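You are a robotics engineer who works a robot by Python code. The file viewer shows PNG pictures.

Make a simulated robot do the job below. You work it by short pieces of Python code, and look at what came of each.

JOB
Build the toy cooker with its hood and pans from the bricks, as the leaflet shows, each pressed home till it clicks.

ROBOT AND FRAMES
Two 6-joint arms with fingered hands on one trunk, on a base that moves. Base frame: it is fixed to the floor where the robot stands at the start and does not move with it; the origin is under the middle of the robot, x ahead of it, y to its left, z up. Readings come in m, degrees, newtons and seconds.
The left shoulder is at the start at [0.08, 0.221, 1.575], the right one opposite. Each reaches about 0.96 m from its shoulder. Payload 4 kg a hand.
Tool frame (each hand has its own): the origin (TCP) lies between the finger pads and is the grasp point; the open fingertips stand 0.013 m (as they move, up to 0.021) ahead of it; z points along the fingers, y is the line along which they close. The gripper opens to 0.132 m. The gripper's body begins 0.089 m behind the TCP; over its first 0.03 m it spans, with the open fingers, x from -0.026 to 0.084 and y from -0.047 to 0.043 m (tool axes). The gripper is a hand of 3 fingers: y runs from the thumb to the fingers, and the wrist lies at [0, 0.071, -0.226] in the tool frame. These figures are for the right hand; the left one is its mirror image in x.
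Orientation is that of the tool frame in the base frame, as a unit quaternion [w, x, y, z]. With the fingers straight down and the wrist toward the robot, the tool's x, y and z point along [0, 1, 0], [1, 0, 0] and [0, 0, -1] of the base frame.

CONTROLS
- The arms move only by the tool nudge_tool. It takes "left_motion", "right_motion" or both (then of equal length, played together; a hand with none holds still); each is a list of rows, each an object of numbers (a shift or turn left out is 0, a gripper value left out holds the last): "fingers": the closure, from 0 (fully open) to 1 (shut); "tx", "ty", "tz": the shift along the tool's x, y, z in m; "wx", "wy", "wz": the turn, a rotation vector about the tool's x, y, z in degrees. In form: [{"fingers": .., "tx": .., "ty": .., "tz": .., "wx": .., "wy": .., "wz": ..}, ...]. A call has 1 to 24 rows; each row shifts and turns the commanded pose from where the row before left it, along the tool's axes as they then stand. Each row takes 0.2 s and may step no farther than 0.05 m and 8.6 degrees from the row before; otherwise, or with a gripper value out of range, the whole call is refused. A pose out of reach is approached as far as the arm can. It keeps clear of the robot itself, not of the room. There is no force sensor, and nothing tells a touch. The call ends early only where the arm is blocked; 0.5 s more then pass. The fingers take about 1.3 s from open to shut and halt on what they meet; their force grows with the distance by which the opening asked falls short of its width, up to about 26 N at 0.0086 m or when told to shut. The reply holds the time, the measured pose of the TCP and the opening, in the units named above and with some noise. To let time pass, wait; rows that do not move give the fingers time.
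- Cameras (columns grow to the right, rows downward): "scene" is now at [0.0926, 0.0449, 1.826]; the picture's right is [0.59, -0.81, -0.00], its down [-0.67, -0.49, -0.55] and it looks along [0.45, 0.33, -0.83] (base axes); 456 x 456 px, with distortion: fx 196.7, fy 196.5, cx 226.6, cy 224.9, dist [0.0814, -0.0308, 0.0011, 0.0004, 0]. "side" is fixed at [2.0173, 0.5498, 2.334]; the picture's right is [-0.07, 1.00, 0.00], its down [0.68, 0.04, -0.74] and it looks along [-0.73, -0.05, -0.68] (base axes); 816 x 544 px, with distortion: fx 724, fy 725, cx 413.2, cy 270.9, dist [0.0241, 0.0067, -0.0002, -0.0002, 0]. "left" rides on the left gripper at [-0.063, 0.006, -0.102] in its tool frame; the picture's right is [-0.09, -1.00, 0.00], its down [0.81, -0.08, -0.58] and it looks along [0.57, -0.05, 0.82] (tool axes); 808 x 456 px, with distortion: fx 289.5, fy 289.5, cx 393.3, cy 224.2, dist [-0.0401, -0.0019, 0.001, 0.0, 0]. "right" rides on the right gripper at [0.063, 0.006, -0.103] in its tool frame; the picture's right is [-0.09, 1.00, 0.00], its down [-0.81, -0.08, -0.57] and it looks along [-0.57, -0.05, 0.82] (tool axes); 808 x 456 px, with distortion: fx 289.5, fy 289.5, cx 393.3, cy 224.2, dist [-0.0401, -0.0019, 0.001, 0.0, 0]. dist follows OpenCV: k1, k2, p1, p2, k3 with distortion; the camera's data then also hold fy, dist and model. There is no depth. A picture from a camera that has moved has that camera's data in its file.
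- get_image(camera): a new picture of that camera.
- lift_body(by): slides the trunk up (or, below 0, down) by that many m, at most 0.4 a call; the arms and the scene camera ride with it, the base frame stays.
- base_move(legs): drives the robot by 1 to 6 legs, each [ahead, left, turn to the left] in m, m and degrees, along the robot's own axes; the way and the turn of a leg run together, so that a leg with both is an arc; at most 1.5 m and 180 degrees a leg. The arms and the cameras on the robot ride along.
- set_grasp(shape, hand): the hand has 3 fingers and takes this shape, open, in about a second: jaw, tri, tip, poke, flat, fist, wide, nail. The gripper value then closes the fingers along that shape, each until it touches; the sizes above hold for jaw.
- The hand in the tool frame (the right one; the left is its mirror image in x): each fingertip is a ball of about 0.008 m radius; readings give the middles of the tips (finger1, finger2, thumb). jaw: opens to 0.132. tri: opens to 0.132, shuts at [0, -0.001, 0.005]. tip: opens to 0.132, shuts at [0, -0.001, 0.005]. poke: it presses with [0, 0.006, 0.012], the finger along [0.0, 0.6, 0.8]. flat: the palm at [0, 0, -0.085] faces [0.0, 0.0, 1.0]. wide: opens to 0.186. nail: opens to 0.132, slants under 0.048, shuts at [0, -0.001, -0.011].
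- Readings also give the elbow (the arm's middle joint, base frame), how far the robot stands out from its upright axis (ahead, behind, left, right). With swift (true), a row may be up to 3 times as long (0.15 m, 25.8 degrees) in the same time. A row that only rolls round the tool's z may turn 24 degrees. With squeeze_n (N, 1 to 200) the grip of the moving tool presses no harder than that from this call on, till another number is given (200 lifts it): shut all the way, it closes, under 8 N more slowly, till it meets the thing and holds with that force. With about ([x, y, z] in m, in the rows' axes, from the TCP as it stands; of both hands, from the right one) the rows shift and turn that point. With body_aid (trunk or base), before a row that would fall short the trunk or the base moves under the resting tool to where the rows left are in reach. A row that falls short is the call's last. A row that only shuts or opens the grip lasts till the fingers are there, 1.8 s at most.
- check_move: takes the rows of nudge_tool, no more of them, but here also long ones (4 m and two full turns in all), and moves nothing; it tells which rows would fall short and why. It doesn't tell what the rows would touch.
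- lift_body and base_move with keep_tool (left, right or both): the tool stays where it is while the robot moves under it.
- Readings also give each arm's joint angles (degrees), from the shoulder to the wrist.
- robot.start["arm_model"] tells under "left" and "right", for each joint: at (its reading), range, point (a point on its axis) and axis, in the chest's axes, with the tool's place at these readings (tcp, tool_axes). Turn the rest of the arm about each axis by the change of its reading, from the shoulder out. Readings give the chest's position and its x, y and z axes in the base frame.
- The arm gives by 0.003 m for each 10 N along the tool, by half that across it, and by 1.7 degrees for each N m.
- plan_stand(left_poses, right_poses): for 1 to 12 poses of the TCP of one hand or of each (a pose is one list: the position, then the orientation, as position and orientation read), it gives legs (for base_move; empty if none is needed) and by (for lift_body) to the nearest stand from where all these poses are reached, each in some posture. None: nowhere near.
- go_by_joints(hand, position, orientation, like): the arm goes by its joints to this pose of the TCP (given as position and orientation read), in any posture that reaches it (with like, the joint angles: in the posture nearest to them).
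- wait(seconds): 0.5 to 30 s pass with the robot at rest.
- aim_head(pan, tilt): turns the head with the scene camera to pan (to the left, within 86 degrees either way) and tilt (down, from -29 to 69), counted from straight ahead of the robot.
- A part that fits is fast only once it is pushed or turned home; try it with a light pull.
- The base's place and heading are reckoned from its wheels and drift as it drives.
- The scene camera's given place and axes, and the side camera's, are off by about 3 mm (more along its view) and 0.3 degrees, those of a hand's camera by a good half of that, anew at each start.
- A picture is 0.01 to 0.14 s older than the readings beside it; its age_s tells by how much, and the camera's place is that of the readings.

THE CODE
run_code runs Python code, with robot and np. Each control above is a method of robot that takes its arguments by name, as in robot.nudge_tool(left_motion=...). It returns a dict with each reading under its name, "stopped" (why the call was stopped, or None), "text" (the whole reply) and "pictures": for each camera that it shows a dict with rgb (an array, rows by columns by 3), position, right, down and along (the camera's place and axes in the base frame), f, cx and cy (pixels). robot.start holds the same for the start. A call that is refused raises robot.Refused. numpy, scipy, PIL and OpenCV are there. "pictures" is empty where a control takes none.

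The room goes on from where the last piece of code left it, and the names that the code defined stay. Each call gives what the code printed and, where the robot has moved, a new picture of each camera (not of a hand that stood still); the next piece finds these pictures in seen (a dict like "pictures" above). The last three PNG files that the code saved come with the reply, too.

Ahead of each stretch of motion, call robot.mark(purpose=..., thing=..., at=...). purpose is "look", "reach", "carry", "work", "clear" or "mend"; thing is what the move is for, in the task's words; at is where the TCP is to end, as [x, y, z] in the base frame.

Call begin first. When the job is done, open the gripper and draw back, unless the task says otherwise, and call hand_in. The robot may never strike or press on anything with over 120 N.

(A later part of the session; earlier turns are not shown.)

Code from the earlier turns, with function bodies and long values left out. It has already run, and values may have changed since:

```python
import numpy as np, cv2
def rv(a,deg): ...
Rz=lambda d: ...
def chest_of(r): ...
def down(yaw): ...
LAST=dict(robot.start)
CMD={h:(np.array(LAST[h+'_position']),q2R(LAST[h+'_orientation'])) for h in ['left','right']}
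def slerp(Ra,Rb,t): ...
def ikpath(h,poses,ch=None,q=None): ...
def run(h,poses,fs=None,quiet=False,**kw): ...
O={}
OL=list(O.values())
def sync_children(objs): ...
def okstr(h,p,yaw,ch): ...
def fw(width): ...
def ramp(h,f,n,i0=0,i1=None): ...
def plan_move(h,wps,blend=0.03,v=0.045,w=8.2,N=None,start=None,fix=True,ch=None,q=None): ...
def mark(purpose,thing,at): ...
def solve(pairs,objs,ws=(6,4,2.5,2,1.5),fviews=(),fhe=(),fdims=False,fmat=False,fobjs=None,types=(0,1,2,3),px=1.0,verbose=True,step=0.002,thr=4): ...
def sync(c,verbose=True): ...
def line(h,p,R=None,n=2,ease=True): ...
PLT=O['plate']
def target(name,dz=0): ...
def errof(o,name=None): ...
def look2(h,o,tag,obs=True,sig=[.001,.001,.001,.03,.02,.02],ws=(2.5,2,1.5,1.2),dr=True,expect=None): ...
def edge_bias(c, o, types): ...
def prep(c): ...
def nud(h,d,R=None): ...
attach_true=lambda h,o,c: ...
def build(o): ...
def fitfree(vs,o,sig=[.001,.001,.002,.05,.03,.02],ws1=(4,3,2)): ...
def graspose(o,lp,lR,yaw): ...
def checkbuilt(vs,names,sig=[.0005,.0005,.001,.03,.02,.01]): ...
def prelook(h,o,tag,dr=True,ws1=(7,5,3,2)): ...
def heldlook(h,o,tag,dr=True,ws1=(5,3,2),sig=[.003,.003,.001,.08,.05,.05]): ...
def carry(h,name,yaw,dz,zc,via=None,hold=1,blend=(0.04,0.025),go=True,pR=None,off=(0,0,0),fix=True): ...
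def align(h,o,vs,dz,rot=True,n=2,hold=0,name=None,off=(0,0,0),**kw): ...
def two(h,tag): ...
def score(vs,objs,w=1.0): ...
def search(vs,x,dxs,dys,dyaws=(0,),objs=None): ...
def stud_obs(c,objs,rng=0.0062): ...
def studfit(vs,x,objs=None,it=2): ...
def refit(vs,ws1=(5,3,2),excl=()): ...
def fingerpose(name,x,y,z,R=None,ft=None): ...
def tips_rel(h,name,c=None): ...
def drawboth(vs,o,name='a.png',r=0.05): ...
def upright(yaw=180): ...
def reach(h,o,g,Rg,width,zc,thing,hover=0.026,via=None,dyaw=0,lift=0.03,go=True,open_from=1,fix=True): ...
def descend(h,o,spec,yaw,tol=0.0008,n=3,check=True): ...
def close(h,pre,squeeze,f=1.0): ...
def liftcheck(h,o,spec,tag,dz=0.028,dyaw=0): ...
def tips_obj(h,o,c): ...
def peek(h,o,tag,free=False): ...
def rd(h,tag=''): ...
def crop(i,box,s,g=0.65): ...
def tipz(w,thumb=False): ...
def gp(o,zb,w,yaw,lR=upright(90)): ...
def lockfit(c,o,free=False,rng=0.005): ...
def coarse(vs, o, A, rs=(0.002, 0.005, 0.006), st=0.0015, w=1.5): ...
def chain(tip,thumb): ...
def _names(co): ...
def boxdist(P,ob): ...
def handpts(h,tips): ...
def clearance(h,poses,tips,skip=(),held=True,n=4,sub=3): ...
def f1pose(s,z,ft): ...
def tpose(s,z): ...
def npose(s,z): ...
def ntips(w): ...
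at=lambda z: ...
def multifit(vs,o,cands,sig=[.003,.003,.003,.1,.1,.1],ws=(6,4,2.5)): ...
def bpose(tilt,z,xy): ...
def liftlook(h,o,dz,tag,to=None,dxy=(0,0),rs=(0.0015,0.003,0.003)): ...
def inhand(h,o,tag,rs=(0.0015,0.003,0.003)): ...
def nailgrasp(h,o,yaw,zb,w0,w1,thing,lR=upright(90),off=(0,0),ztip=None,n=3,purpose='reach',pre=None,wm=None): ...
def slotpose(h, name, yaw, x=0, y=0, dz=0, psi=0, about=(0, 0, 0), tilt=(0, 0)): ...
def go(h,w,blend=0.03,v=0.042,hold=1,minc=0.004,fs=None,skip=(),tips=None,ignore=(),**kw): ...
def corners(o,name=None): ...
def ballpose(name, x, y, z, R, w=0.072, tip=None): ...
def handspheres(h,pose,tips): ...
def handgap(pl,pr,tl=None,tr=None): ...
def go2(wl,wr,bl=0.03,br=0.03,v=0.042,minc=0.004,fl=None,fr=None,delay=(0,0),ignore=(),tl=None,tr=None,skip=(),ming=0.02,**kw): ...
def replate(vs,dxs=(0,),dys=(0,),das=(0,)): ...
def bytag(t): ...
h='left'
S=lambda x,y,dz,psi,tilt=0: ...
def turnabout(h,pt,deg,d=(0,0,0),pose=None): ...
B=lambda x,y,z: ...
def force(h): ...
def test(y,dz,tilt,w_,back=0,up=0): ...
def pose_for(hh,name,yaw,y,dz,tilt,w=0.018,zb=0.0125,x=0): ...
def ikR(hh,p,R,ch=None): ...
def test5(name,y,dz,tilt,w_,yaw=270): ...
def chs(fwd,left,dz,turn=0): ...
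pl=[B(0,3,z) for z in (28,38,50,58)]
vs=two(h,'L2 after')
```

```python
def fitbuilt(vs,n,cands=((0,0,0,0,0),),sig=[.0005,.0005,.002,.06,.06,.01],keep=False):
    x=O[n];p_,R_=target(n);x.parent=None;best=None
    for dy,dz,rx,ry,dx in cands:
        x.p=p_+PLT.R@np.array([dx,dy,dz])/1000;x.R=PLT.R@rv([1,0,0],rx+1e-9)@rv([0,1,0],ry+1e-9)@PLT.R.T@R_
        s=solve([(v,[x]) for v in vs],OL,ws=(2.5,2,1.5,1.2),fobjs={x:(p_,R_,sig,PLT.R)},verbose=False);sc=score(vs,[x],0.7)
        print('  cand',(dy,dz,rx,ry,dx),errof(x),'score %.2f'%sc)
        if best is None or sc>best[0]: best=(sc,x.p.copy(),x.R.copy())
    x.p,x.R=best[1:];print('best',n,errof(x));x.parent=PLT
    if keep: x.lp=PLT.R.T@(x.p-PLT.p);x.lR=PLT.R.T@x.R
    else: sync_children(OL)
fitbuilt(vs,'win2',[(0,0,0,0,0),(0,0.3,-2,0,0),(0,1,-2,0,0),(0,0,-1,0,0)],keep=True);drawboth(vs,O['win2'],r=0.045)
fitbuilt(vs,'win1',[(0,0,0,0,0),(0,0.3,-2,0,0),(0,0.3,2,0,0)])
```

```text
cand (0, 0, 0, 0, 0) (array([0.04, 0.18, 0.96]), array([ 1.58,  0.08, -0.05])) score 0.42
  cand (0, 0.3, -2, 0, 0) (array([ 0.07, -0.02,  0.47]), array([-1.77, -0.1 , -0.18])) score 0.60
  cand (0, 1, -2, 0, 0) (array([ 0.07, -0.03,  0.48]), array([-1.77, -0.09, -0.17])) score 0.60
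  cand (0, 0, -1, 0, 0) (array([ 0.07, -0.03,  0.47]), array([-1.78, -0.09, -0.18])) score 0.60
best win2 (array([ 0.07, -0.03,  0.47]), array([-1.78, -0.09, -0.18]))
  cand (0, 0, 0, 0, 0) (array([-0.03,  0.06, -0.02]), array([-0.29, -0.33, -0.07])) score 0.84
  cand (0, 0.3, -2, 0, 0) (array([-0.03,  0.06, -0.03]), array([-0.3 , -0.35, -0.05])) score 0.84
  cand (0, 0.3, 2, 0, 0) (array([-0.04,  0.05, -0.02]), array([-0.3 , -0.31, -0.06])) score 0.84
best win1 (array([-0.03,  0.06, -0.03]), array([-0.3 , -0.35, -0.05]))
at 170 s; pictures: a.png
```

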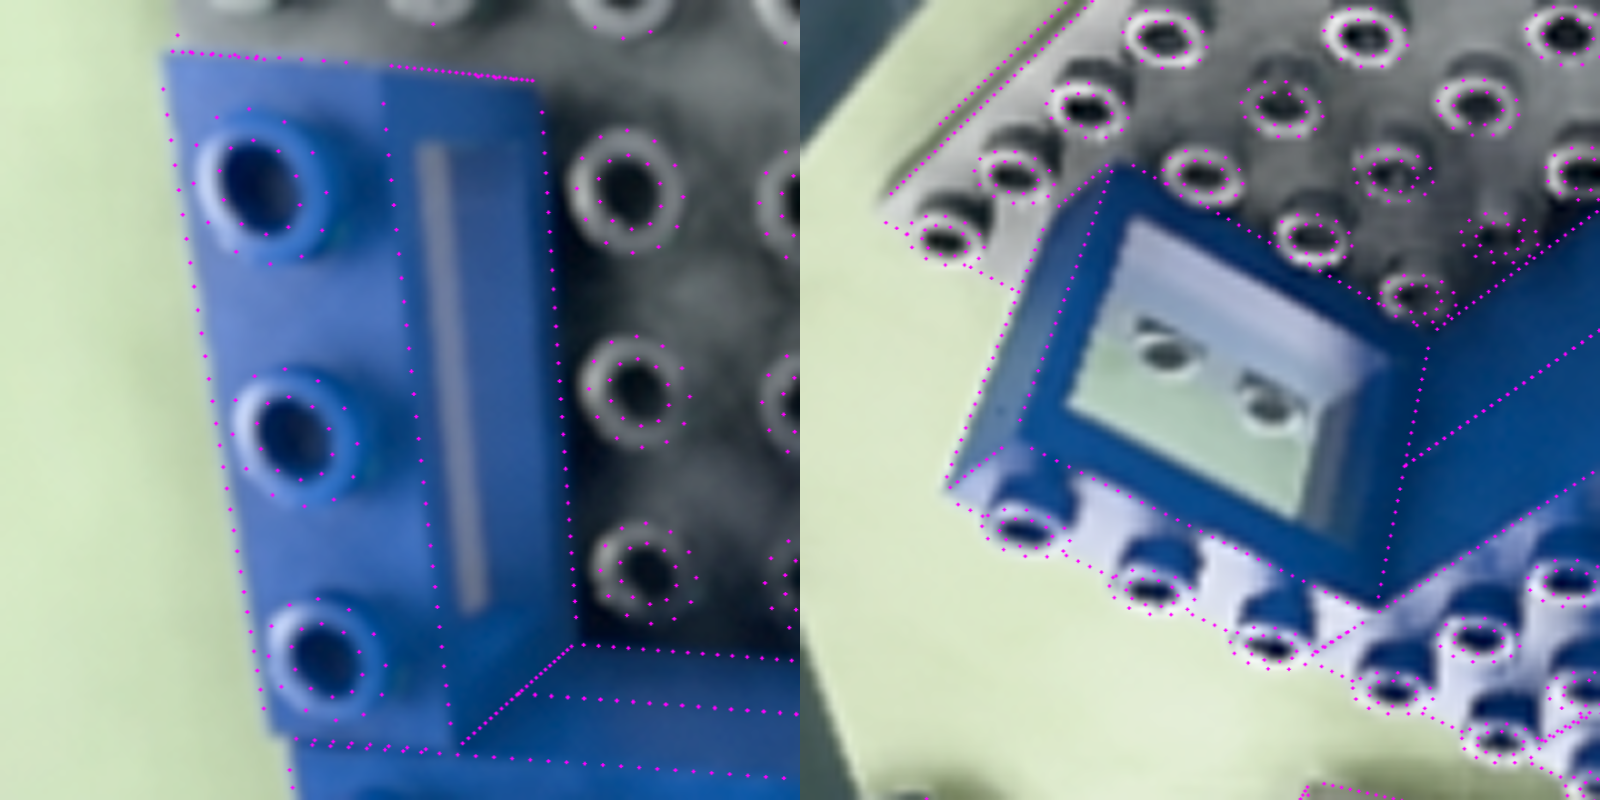

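```python
def presspath(name,x,y,zc,Rp,F,seat=0,bias=0,n=3):
    # rows from first touch (ball centres at zc) to force F; the TCP draws back along its y as the fingers splay
    out=[]
    for t in np.arange(1,n+1)/n:
        p,R=ballpose(name,x,y,zc-seat*min(1,t*1.5)-0.335*F*t,Rp);out.append((p-R[:,1]*(0.09*F+bias)*t/1000,R))
    return out
Rp=down(PLT.yaw+90);W_=lambda y,z:ballpose('win2',0,y,z,Rp)
pl=plan_move(h,[W_(-2,68),W_(-2,56)],blend=0.01,v=0.025)+[W_(-2,53)]
pp=presspath('win2',0,-2,52.5,Rp,26,seat=0.5,bias=0.8)
clearance(h,pl[:-1],ntips(0.072));print(handgap(pl+pp,[CMD['right']],ntips(0.072)),ikpath(h,pl+pp)[1].max(),len(pl))
if handgap(pl+pp,[CMD['right']],ntips(0.072))[0]>0.012:
    mark('mend','blue window brick',pp[-1][0]);run(h,pl+pp);rd(h);print('F %.0f'%force(h))
    vs=two(h,'win2 press');replate(vs);tips_rel(h,'win2',vs[0]);fitbuilt(vs,'win2',[(0,0,0,0,0),(0,0.3,-2,0,0),(0,0.3,2,0,0)]);build(O['win2']);drawboth(vs,O['win2'],r=0.05)
```

```text
clear mm: win2 4.6 f0.0.00@3.0 | L2 9.8 f0.0.00@3.0 | L1 26.5 f0.0.00@3.0 | win1 27.3 f0.0.00@0.0
(np.float64(0.02690383124296772), 7) 6.649656390268904e-06 5
left t=172.4 pos [0.6675 0.1427 0.9527] err mm [2.9 1.1 7. ] rot err [ 1.12 -0.34 -0.1 ] grip 0.0713 q [-39.1, 37.1, 0.0, 39.0, 40.1, -68.9, 93.6] chest z 1.5746 stopped None
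 t 172.40 w 71.3 err(tool) [-2.7  1.8 -7. ] z above mat 61.4 [[-12.3, 44.6, 5.1], [11.3, 44.6, 4.8], [-0.5, -44.9, 4.5]]
F 23
search plate 0.61 [0.63   0.174  0.8913] -10.9
plate [0.63   0.1741 0.8913] -10.87 score 0.60
tips rel slot [array([15.1, -4.9, 50.4]), array([-8.5, -4.9, 50.7]), array([  3.1, -94.4,  49.2])]
  cand (0, 0, 0, 0, 0) (array([-0.03,  0.06,  0.41]), array([ 0.32,  0.07, -0.27])) score 0.49
  cand (0, 0.3, -2, 0, 0) (array([ 0.04, -0.08,  0.34]), array([ 0.09, -0.04, -0.26])) score 0.50
  cand (0, 0.3, 2, 0, 0) (array([-0.02,  0.04,  0.4 ]), array([ 0.29,  0.06, -0.3 ])) score 0.50
best win2 (array([ 0.04, -0.08,  0.34]), array([ 0.09, -0.04, -0.26]))
at 172 s; pictures: scene, left, side, a.png
```

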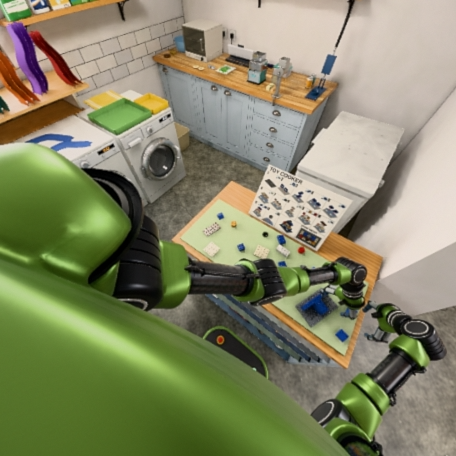

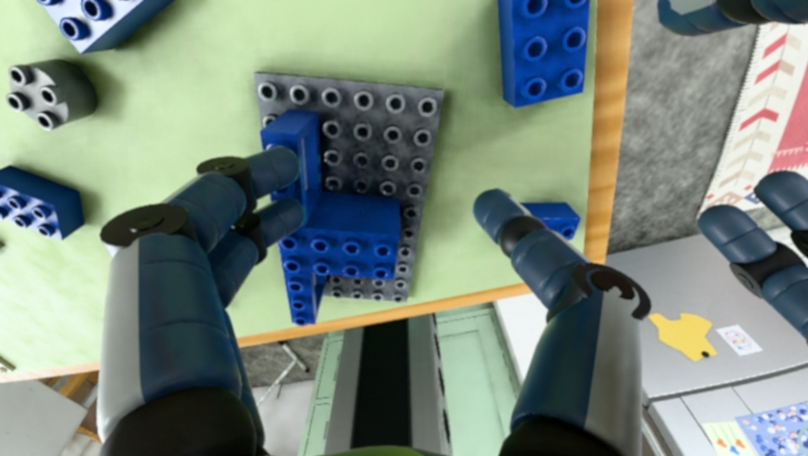

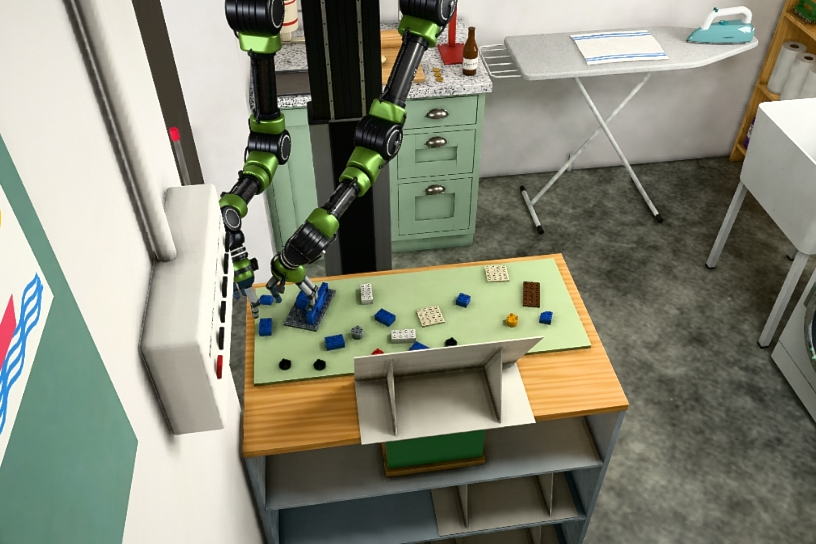

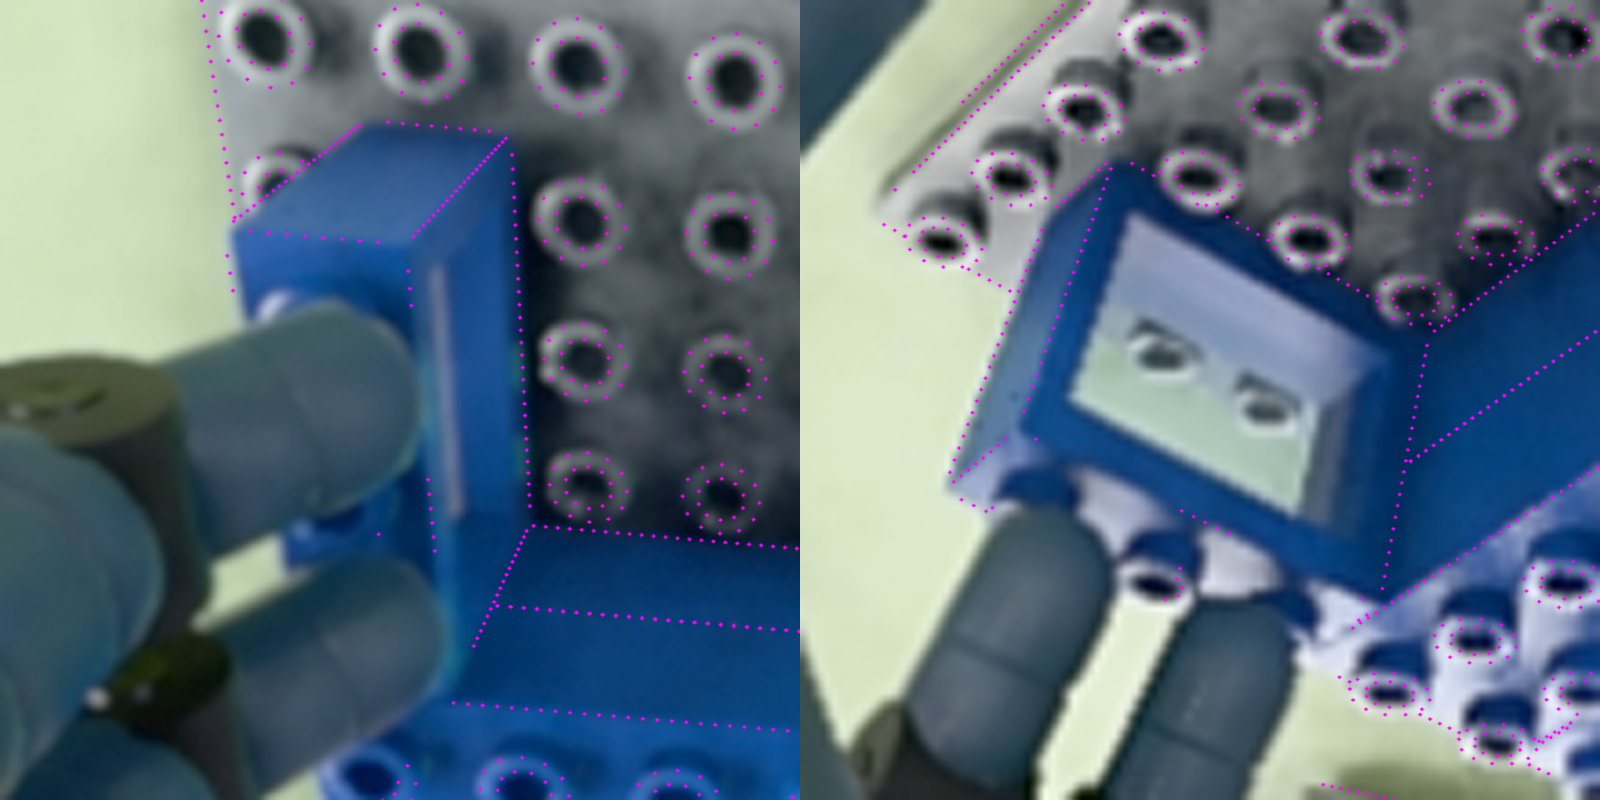

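```python
pl=pp[::-1][1:]+[W_(-2,54),W_(0,66),W_(8,76)]
mark('clear','blue window brick',pl[-1][0]);run(h,pl)
vs=two(h,'win2 after');replate(vs);fitbuilt(vs,'win2',[(0,0,0,0,0),(0,0.3,-2,0,0),(0,0.3,2,0,0)]);fitbuilt(vs,'L2',[(0,0,0,0,0),(0,1.6,2.9,0,0),(0,3.2,0,0,0)]);drawboth(vs,O['win2'],r=0.05);sync(vs[0]);sync(vs[1])
```

```text
left t=173.8 pos [0.666  0.1545 0.9784] err mm [-1.  -0.2  0. ] rot err [ 0.1  -0.13 -0.21] grip 0.0717 q [-37.5, 32.9, 0.0, 50.8, 39.9, -75.8, 97.0] chest z 1.5755 stopped None
search plate 0.65 [0.63   0.174  0.8913] -10.9
plate [0.63   0.1741 0.8913] -10.92 score 0.65
  cand (0, 0, 0, 0, 0) (array([ 0.05, -0.2 ,  0.24]), array([-0.28,  0.02, -0.38])) score 0.61
  cand (0, 0.3, -2, 0, 0) (array([ 0.05, -0.19,  0.23]), array([-0.3 ,  0.02, -0.37])) score 0.61
  cand (0, 0.3, 2, 0, 0) (array([-0.  , -0.1 ,  0.29]), array([-0.08,  0.11, -0.33])) score 0.61
best win2 (array([ 0.05, -0.19,  0.23]), array([-0.3 ,  0.02, -0.37]))
  cand (0, 0, 0, 0, 0) (array([-0.02,  0.01,  0.14]), array([-0.06,  0.24,  0.08])) score 0.71
  cand (0, 1.6, 2.9, 0, 0) (array([ 0.01, -0.01,  0.15]), array([-0.1 ,  0.19,  0.1 ])) score 0.71
  cand (0, 3.2, 0, 0, 0) (array([0.01, 0.06, 2.28]), array([-0.78, -1.13,  0.01])) score 0.29
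best L2 (array([-0.02,  0.01,  0.14]), array([-0.06,  0.24,  0.08]))
true-cmd mm [-0.19 -0.35 -0.05] deg [ 0.06  0.08 -0.26] | true-meas [ 0.83 -0.1  -0.08]
true-cmd mm [-0.11  0.75  0.29] deg [ 0.03  0.02 -0.05] | true-meas [-1.54  1.21 -0.96]
at 174 s; pictures: scene, left, side, a.png
```

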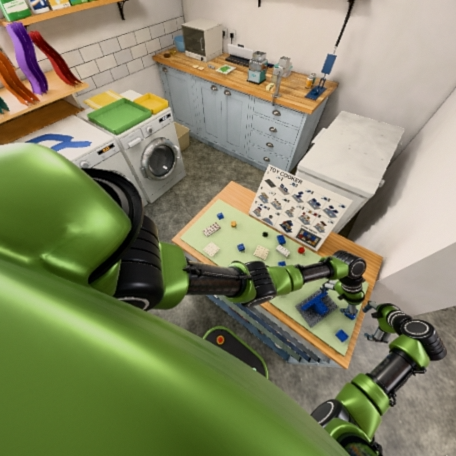

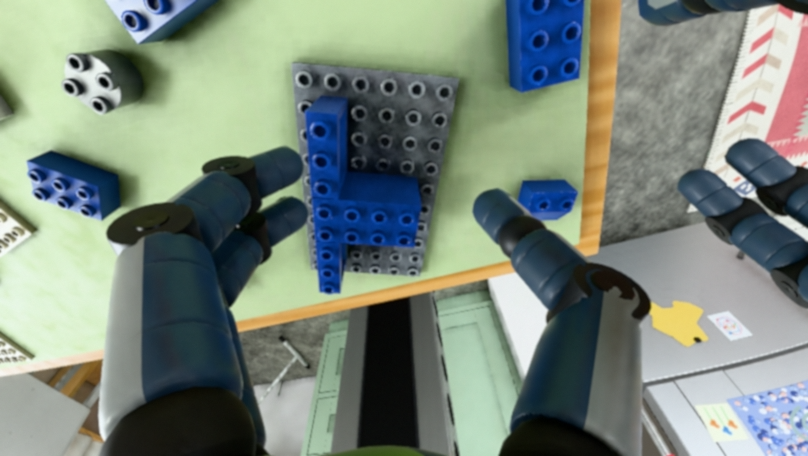

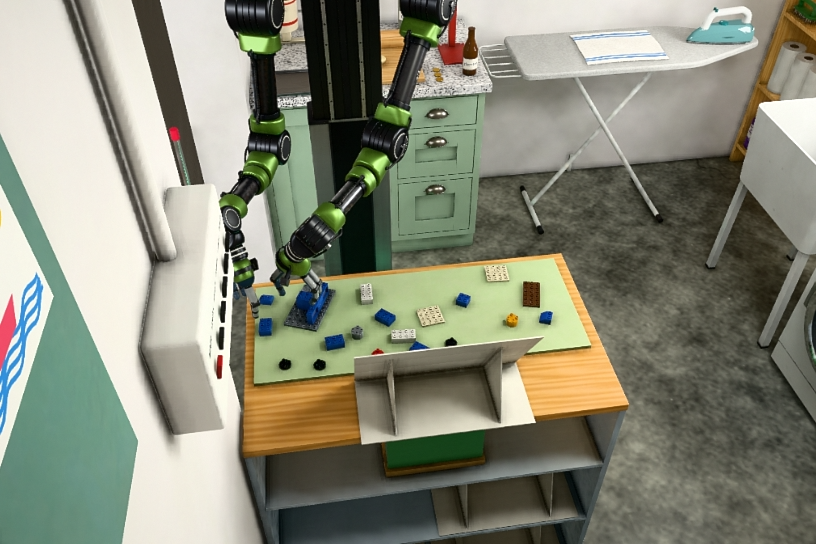

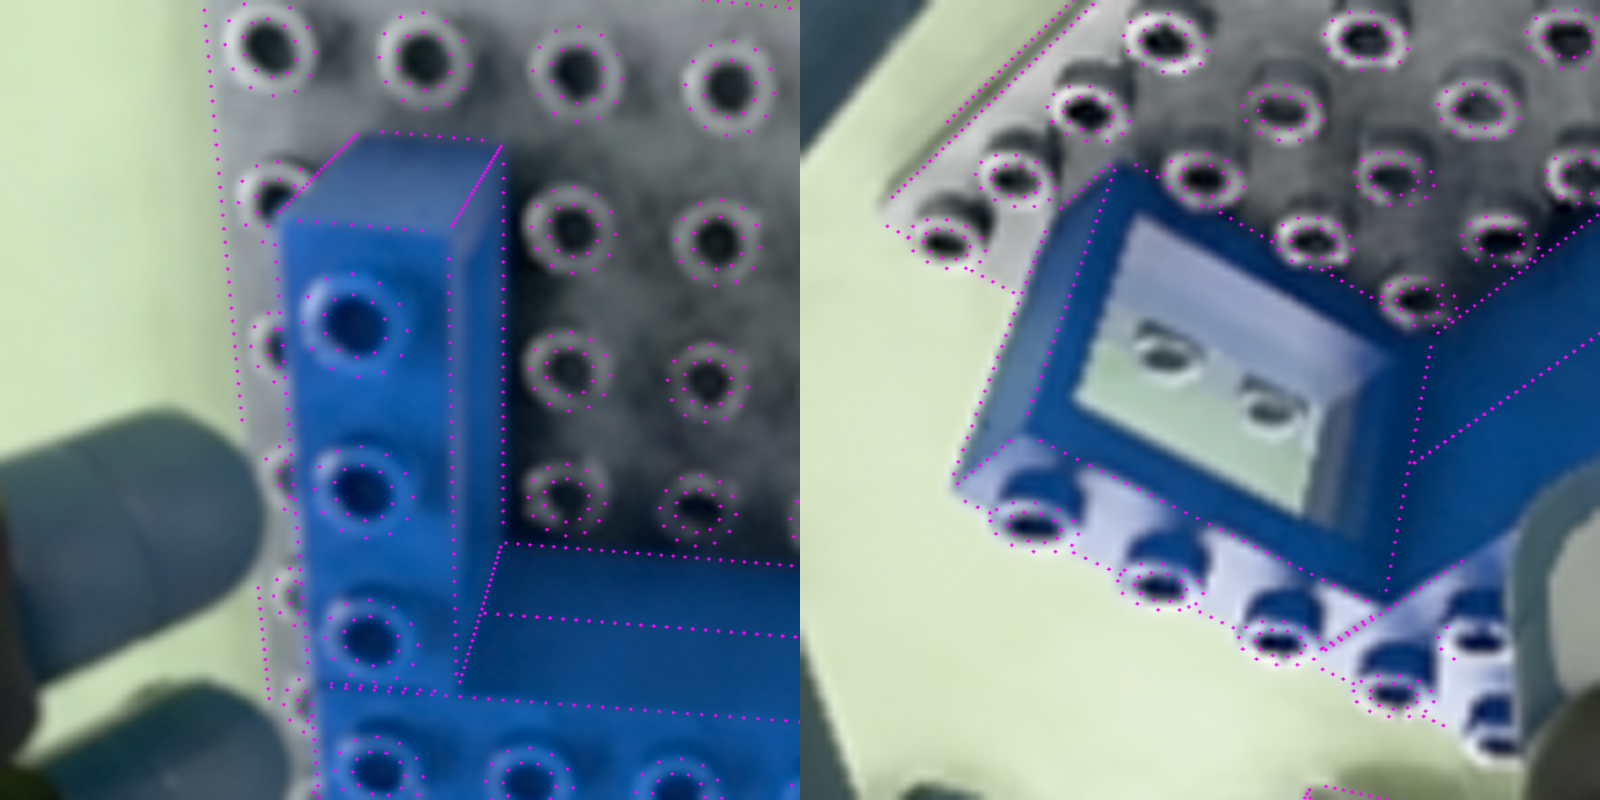

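```python
b=O['b1'];WG=0.044
gb=lambda o,zb,w,yaw:gp(o,zb,w,yaw,upright(180))
park=(np.array([0.73,0.56,1.01]),down(149))
print(handgap([park],[gb(O['b3'],0.013,0.02,328)],ntips(WG),ntips(WG)),handgap([park],[gb(O['b3'],0.06,0.02,328)],ntips(WG),ntips(WG)))
hv=gb(b,0.042,WG,279)
mark('reach','blue 2x3 brick',hv[0])
ok=go2([(CMD['left'][0]+[0,0.05,0.025],slerp(CMD['left'][1],park[1],0.1)),park],[(hv[0]+[0,0,0.025],hv[1]),hv],bl=0.05,br=0.02,delay=(0,2),tr=ntips(WG),fl=lambda n:ramp('left',fw(WG),n,2),fr=lambda n:ramp('right',fw(WG),n,2,n-2))
if ok: h='right';o=b;c=prelook(h,o,'b1 pre');rd(h)
```

```text
(np.float64(0.08734902006214008), 0) (np.float64(0.07497754601095742), 0)
left 12 rows; max err 0.0000 q4 min 57 q6 min -79.9 q7 [100. 130.] bad rows [] z min 0.989
clear mm: win2 40.1 f0.0.00@0.0 | L2 40.3 T0.0.00@0.0 | win1 52.7 f0.0.00@0.0 | L1 57.9 T0.0.00@0.0
right 12 rows; max err 0.0000 q4 min 67 q6 min -95.4 q7 [129.  75.] bad rows [] z min 0.922
clear mm: b1 15.1 f0.0.00@10.3 | plate 27.5 T0.0.00@10.0 | mat 33.3 T0.0.00@10.0 | win2 41.2 T1.1.00@10.0
hand gap 0.050 at row 0
left t=177.2 pos [0.7277 0.562  1.0097] err mm [-2.3  2.  -0.3] rot err [-0.09 -0.31  0.43] grip 0.0431 q [2.3, 21.4, 0.0, 74.3, 29.5, -67.5, 130.6] chest z 1.5749 stopped None
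right t=177.2 pos [0.7179 0.0694 0.9228] err mm [0.8 1.  0.4] rot err [-0.11 -0.01 -0.21] grip 0.0434 q [16.7, 15.5, 0.0, 68.6, 38.7, -94.0, 75.7] chest z 1.5749 stopped None
b1 pre/b1:238/242 0.23 |
b1 [0.717  0.0675 0.8913] yaw 8.71 moved mm [-0.1 -0.9  0. ] deg -0.3 dl [ 0.6  0.2  0.  -0.2  0.9  2. ]
true-cmd mm [0.11 0.41 0.12] deg [-0.07  0.01 -0.33] | true-meas [-0.71 -0.59 -0.32]
 t 177.20 w 43.4 err(tool) [ 0.8 -0.5 -0.3] z above mat 31.5 [[11.4, 30.4, -10.6], [-12.3, 28.9, -10.8], [0.0, -30.5, -12.0]]
at 177 s; pictures: scene, right, left, side, a.png
```

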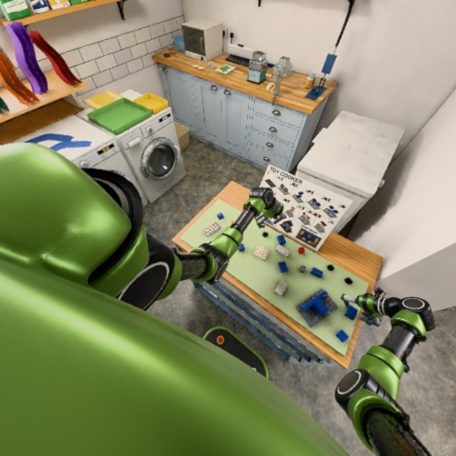

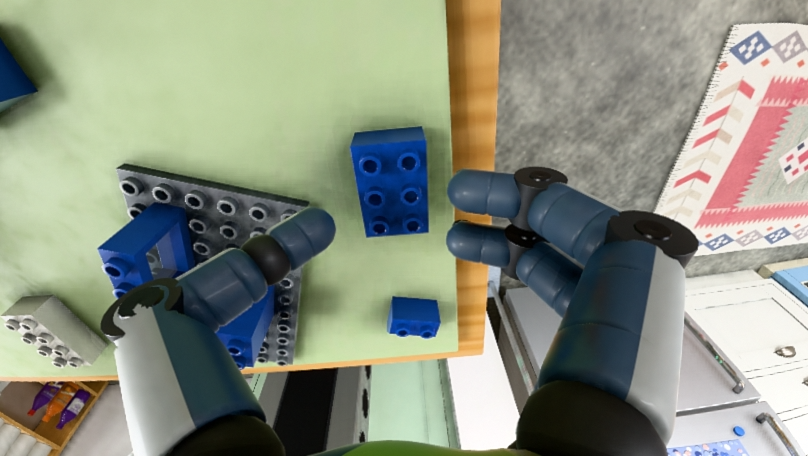

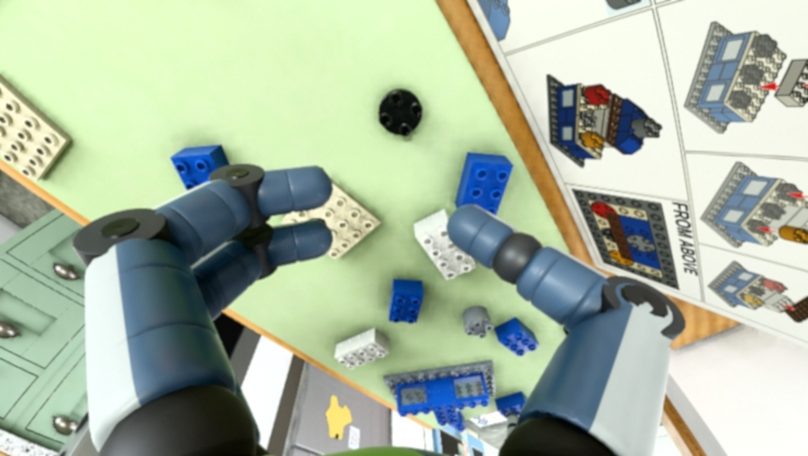

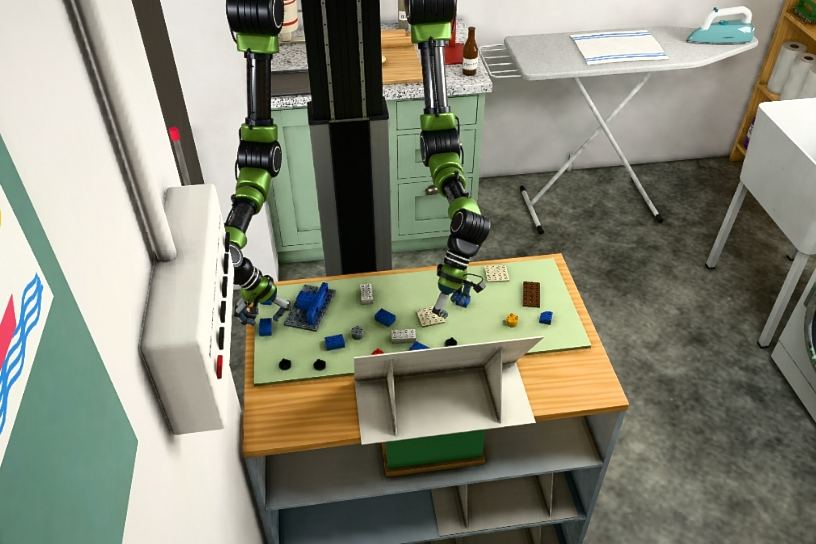

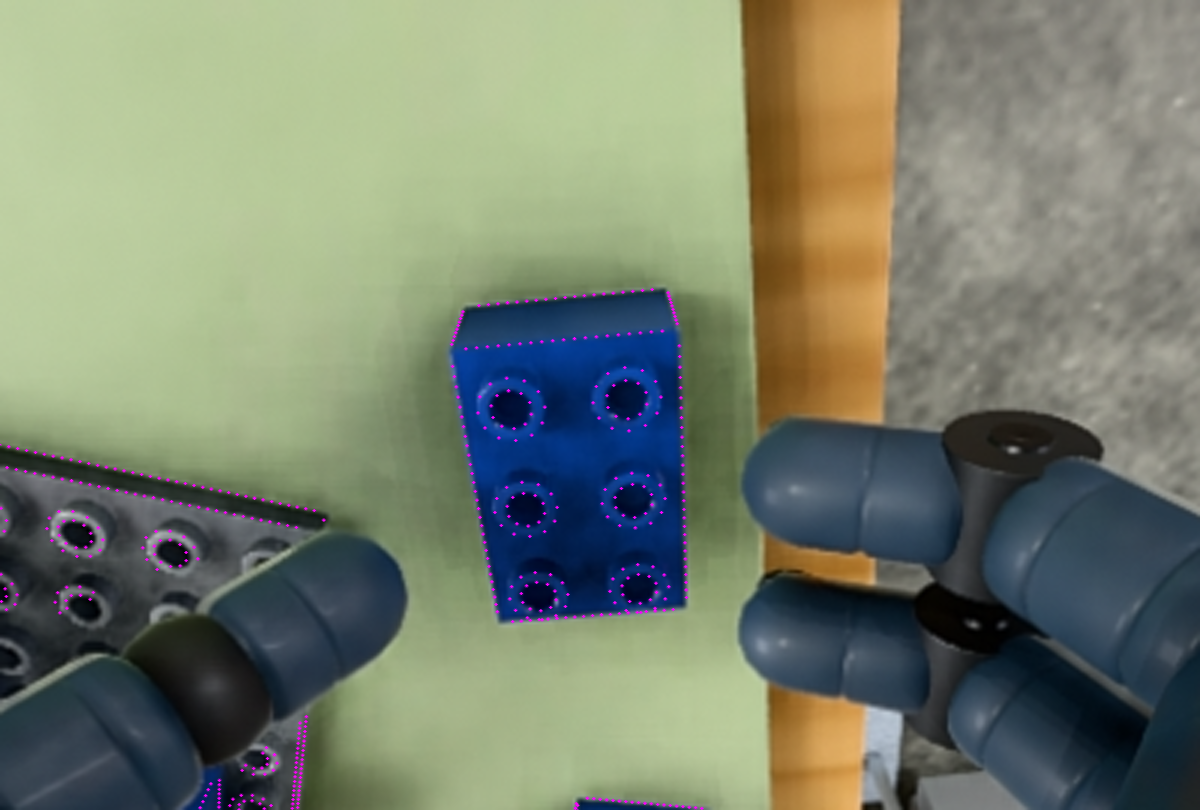

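```python
def nailgrasp2(h,o,yaw,zb,w0,ws,thing,lR=upright(180),off=(0,0),n=3,purpose='reach',minc=0.0005,**kw):
    G_=lambda z:(lambda g,R:(g+R@np.array([off[0],off[1],0]),R))(*graspose(o,np.array([0,0,z]),lR,yaw))
    g=G_(zb-0.0113);pl=line(h,*g,n)+[g];fs=[fw(w0)]*n+[None]
    cl=clearance(h,pl,ntips(w0),skip=(o,),n=3);assert min(v[0] for v in cl.values())>minc
    pl+=[g]*len(ws);fs+=[fw(w) for w in ws]
    _,E=ikpath(h,pl);assert E.max()<5e-4,E
    mark(purpose,thing,pl[-1][0]);run(h,pl,fs,quiet=True,**kw);rd(h,'closed')
nailgrasp2(h,o,279,0.0125,WG,[0.033,0.022],'blue 2x3 brick')
c=peek(h,o,'b1 closed',free=True)
```

```text
clear mm: mat 3.4 T0.0.00@2.0 | plate 6.2 T0.0.75@2.0 | win2 29.2 T1.1.00@2.0
closed t 180.10 w 24.0 err(tool) [ 1.4 -1.8 -0.7] z above mat 1.9 [[12.1, 19.7, -11.7], [-11.6, 19.2, -12.6], [0.1, -17.9, -14.0]]
b1 closed/b1:173/175 0.18 |
obj [0.7167 0.0667 0.8918] 8.6 above mat mm 0.5 up [ 0.019 -0.044  0.999]
tips in brick frame [array([ 12.9, -18.6,  12.3]), array([-10.8, -18.1,  13. ]), array([ 0.9, 19. , 12.7])] tool-cmd [ 0.6 -0.2 -1.1]
at 180 s; pictures: scene, right, side, a.png
```

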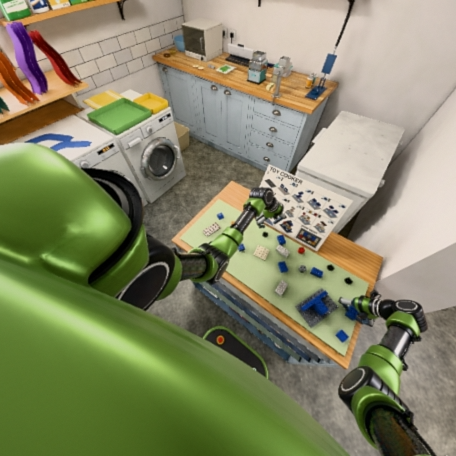

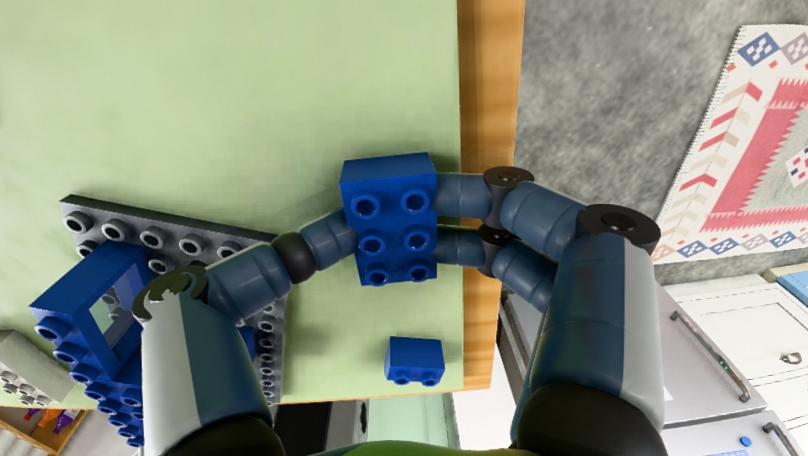

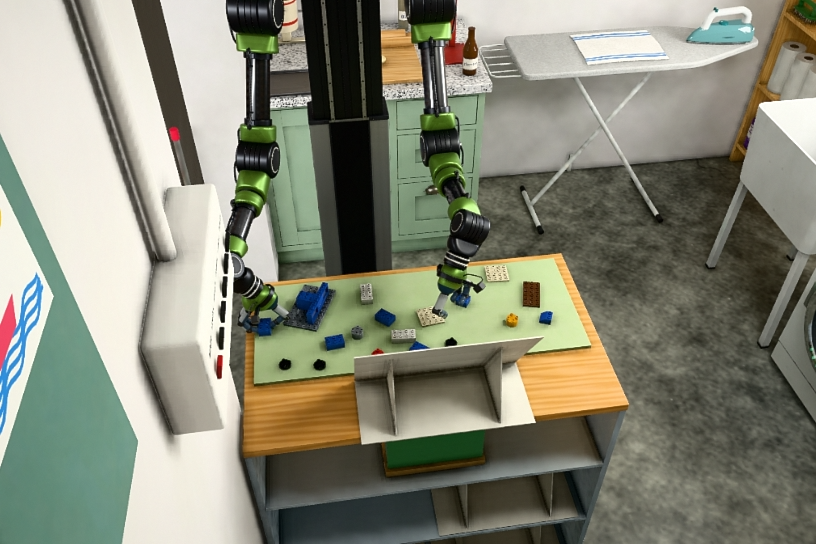

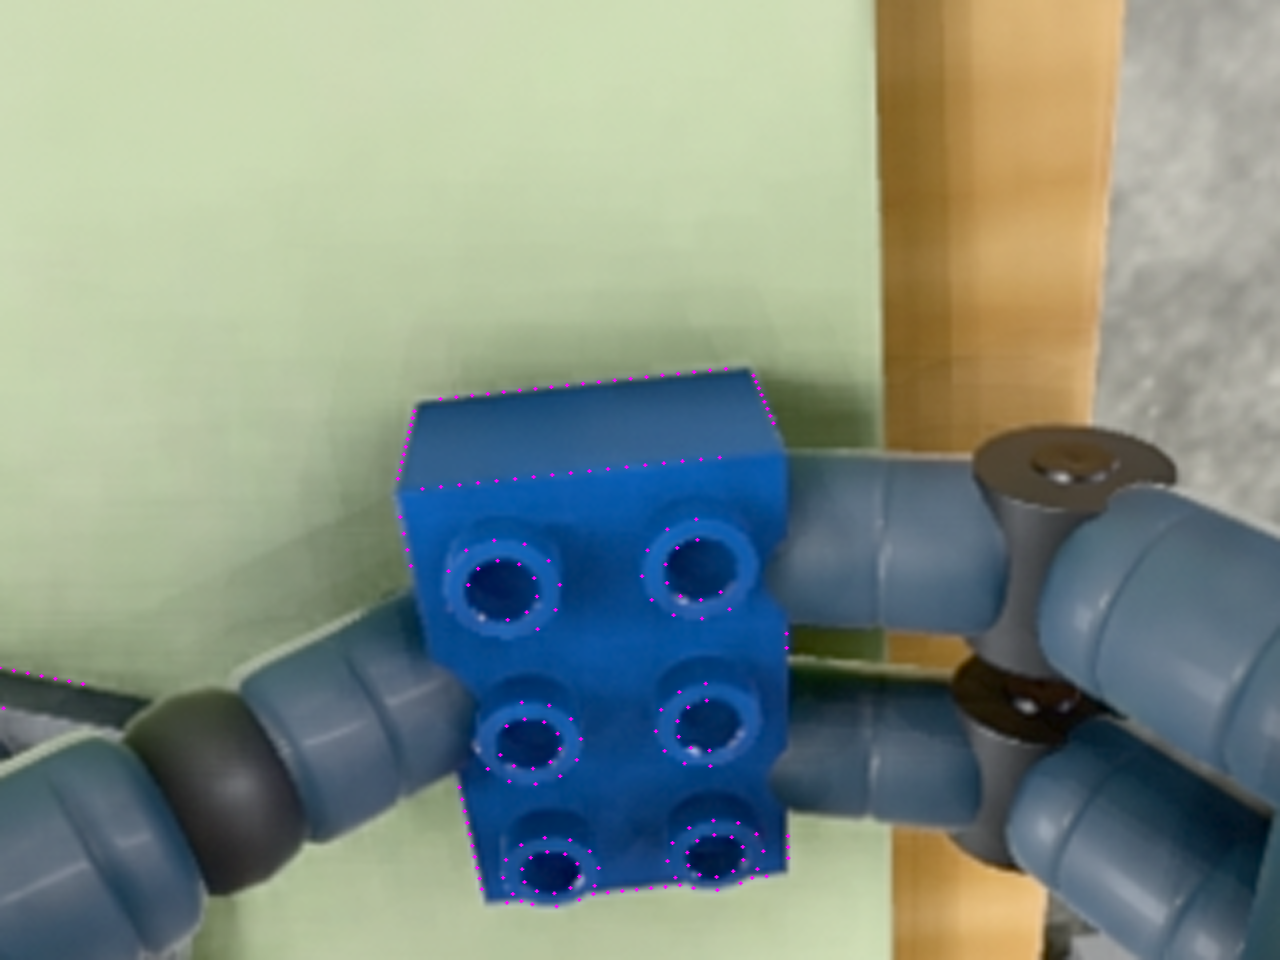

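```python
c=liftlook(h,o,0.024,'b1 lift',('blue 2x3 brick',target('b1')[0]+[0,0,0.005]),rs=(0.0015,0.003,0.0045))
```

```text
lifted t 181.20 w 22.7 err(tool) [ 1.1 -0.9 -0.1] z above mat 25.3 [[11.9, 18.9, -11.6], [-12.2, 19.1, -10.9], [0.1, -20.2, -13.0]]
b1 lift/b1:179/183 0.17 |
b1 in tool mm [-0.98  0.48  1.64] z-axis tilt [ 0.34 -0.37] yaw 0.02
score 0.77 above mat 22.8
tips in brick frame [array([ 12.8, -18.5,  13.2]), array([-11.3, -18.7,  12.4]), array([ 1. , 20.6, 14.8])] tool-cmd [0. 0. 0.]
at 181 s; pictures: scene, right, side, a.png
```

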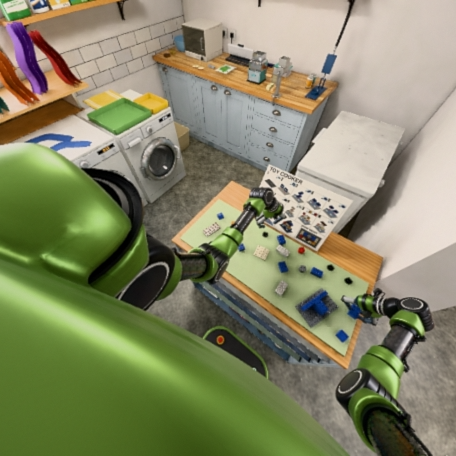

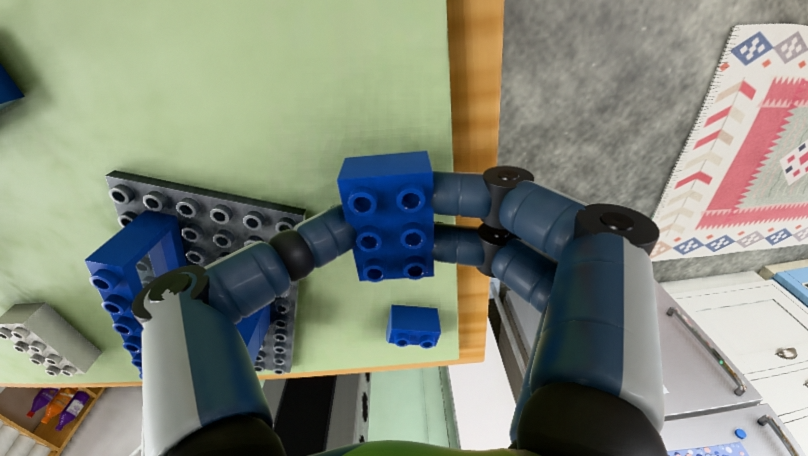

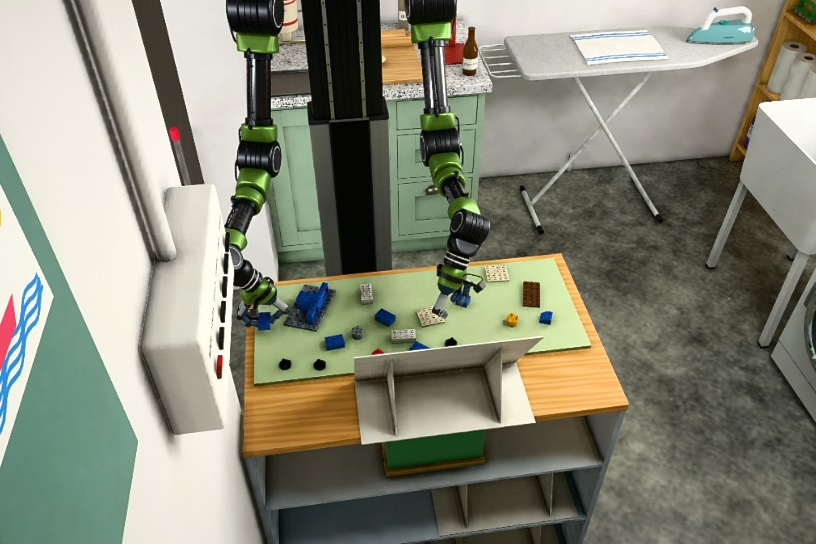

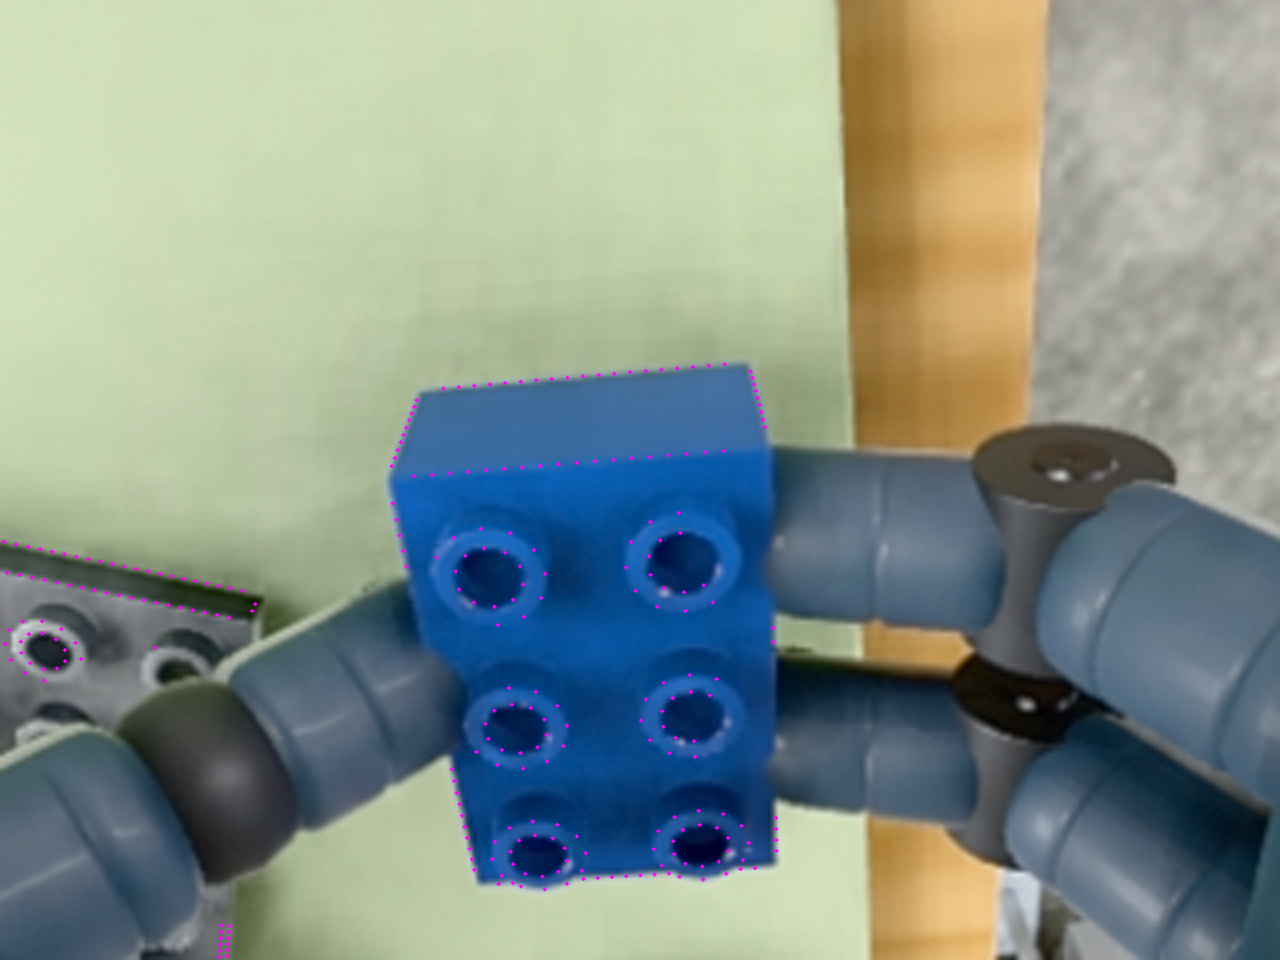

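```python
YR=PLT.yaw+270;RE=(0,-16,0)
S=lambda x,y,dz,tilt,psi=0,n='b1':slotpose(h,n,YR,x,y,dz,psi,RE,(tilt,0))
mark('carry','blue 2x3 brick',S(0,-2,4,26)[0])
ok=go(h,[S(25,-30,19,18,5),S(3.5,-4,10,26)],blend=0.02,v=0.025,minc=0.002)
if ok: vs=look2(h,o,'b1 hover',obs=False);corners(o);tips_rel(h,'b1',vs[0]);rd(h)
```

```text
right 7 rows; max err 0.0000 q4 min 67 q6 min -91.7 q7 [76. 79.] bad rows [] z min 0.916
clear mm: L2 3.6 held@5.0 | L1 3.6 held@5.0 | plate 5.8 held@5.0 | win2 11.3 T0.0.75@5.3
right t=183.0 pos [0.669  0.1439 0.9174] err mm [-0.6 -0.2  1. ] rot err [0.14 0.05 0.03] grip 0.0229 q [20.4, 3.4, 0.0, 73.6, 67.6, -82.4, 78.7] chest z 1.5748 stopped None
b1 hover/b1:190/192 0.33 | b1 hover/plate:512/527 0.24 |
ERR (array([ 3.45, -6.11, 17.23]), array([26.31, -0.52, -0.3 ])) sd [0.24 0.3  0.24] | plate [0.6298 0.1741 0.8913] -10.92 | tool-cmd (plate axes) [-0.45 -0.36  0.26] in tool [-0.78  0.65  1.61]
corners [[-20.47, -20.18, 10.01], [27.28, -20.51, 10.37], [-20.38, 8.29, 24.08], [27.38, 7.96, 24.44], [-20.66, -28.69, 27.22], [27.09, -29.02, 27.58], [-20.57, -0.22, 41.29], [27.19, -0.55, 41.66]]
tips rel slot [array([ 16.6, -29.4,  19.9]), array([ -7.7, -29.9,  20.1]), array([ 4.3,  6. , 39.6])]
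 t 183.00 w 22.9 err(tool) [-0.5 -0.2 -1.1] z above mat 26.1 [[12.5, 20.3, -11.1], [-11.8, 20.7, -11.6], [0.1, -20.2, -13.0]]
at 183 s; pictures: scene, right, side, a.png
```

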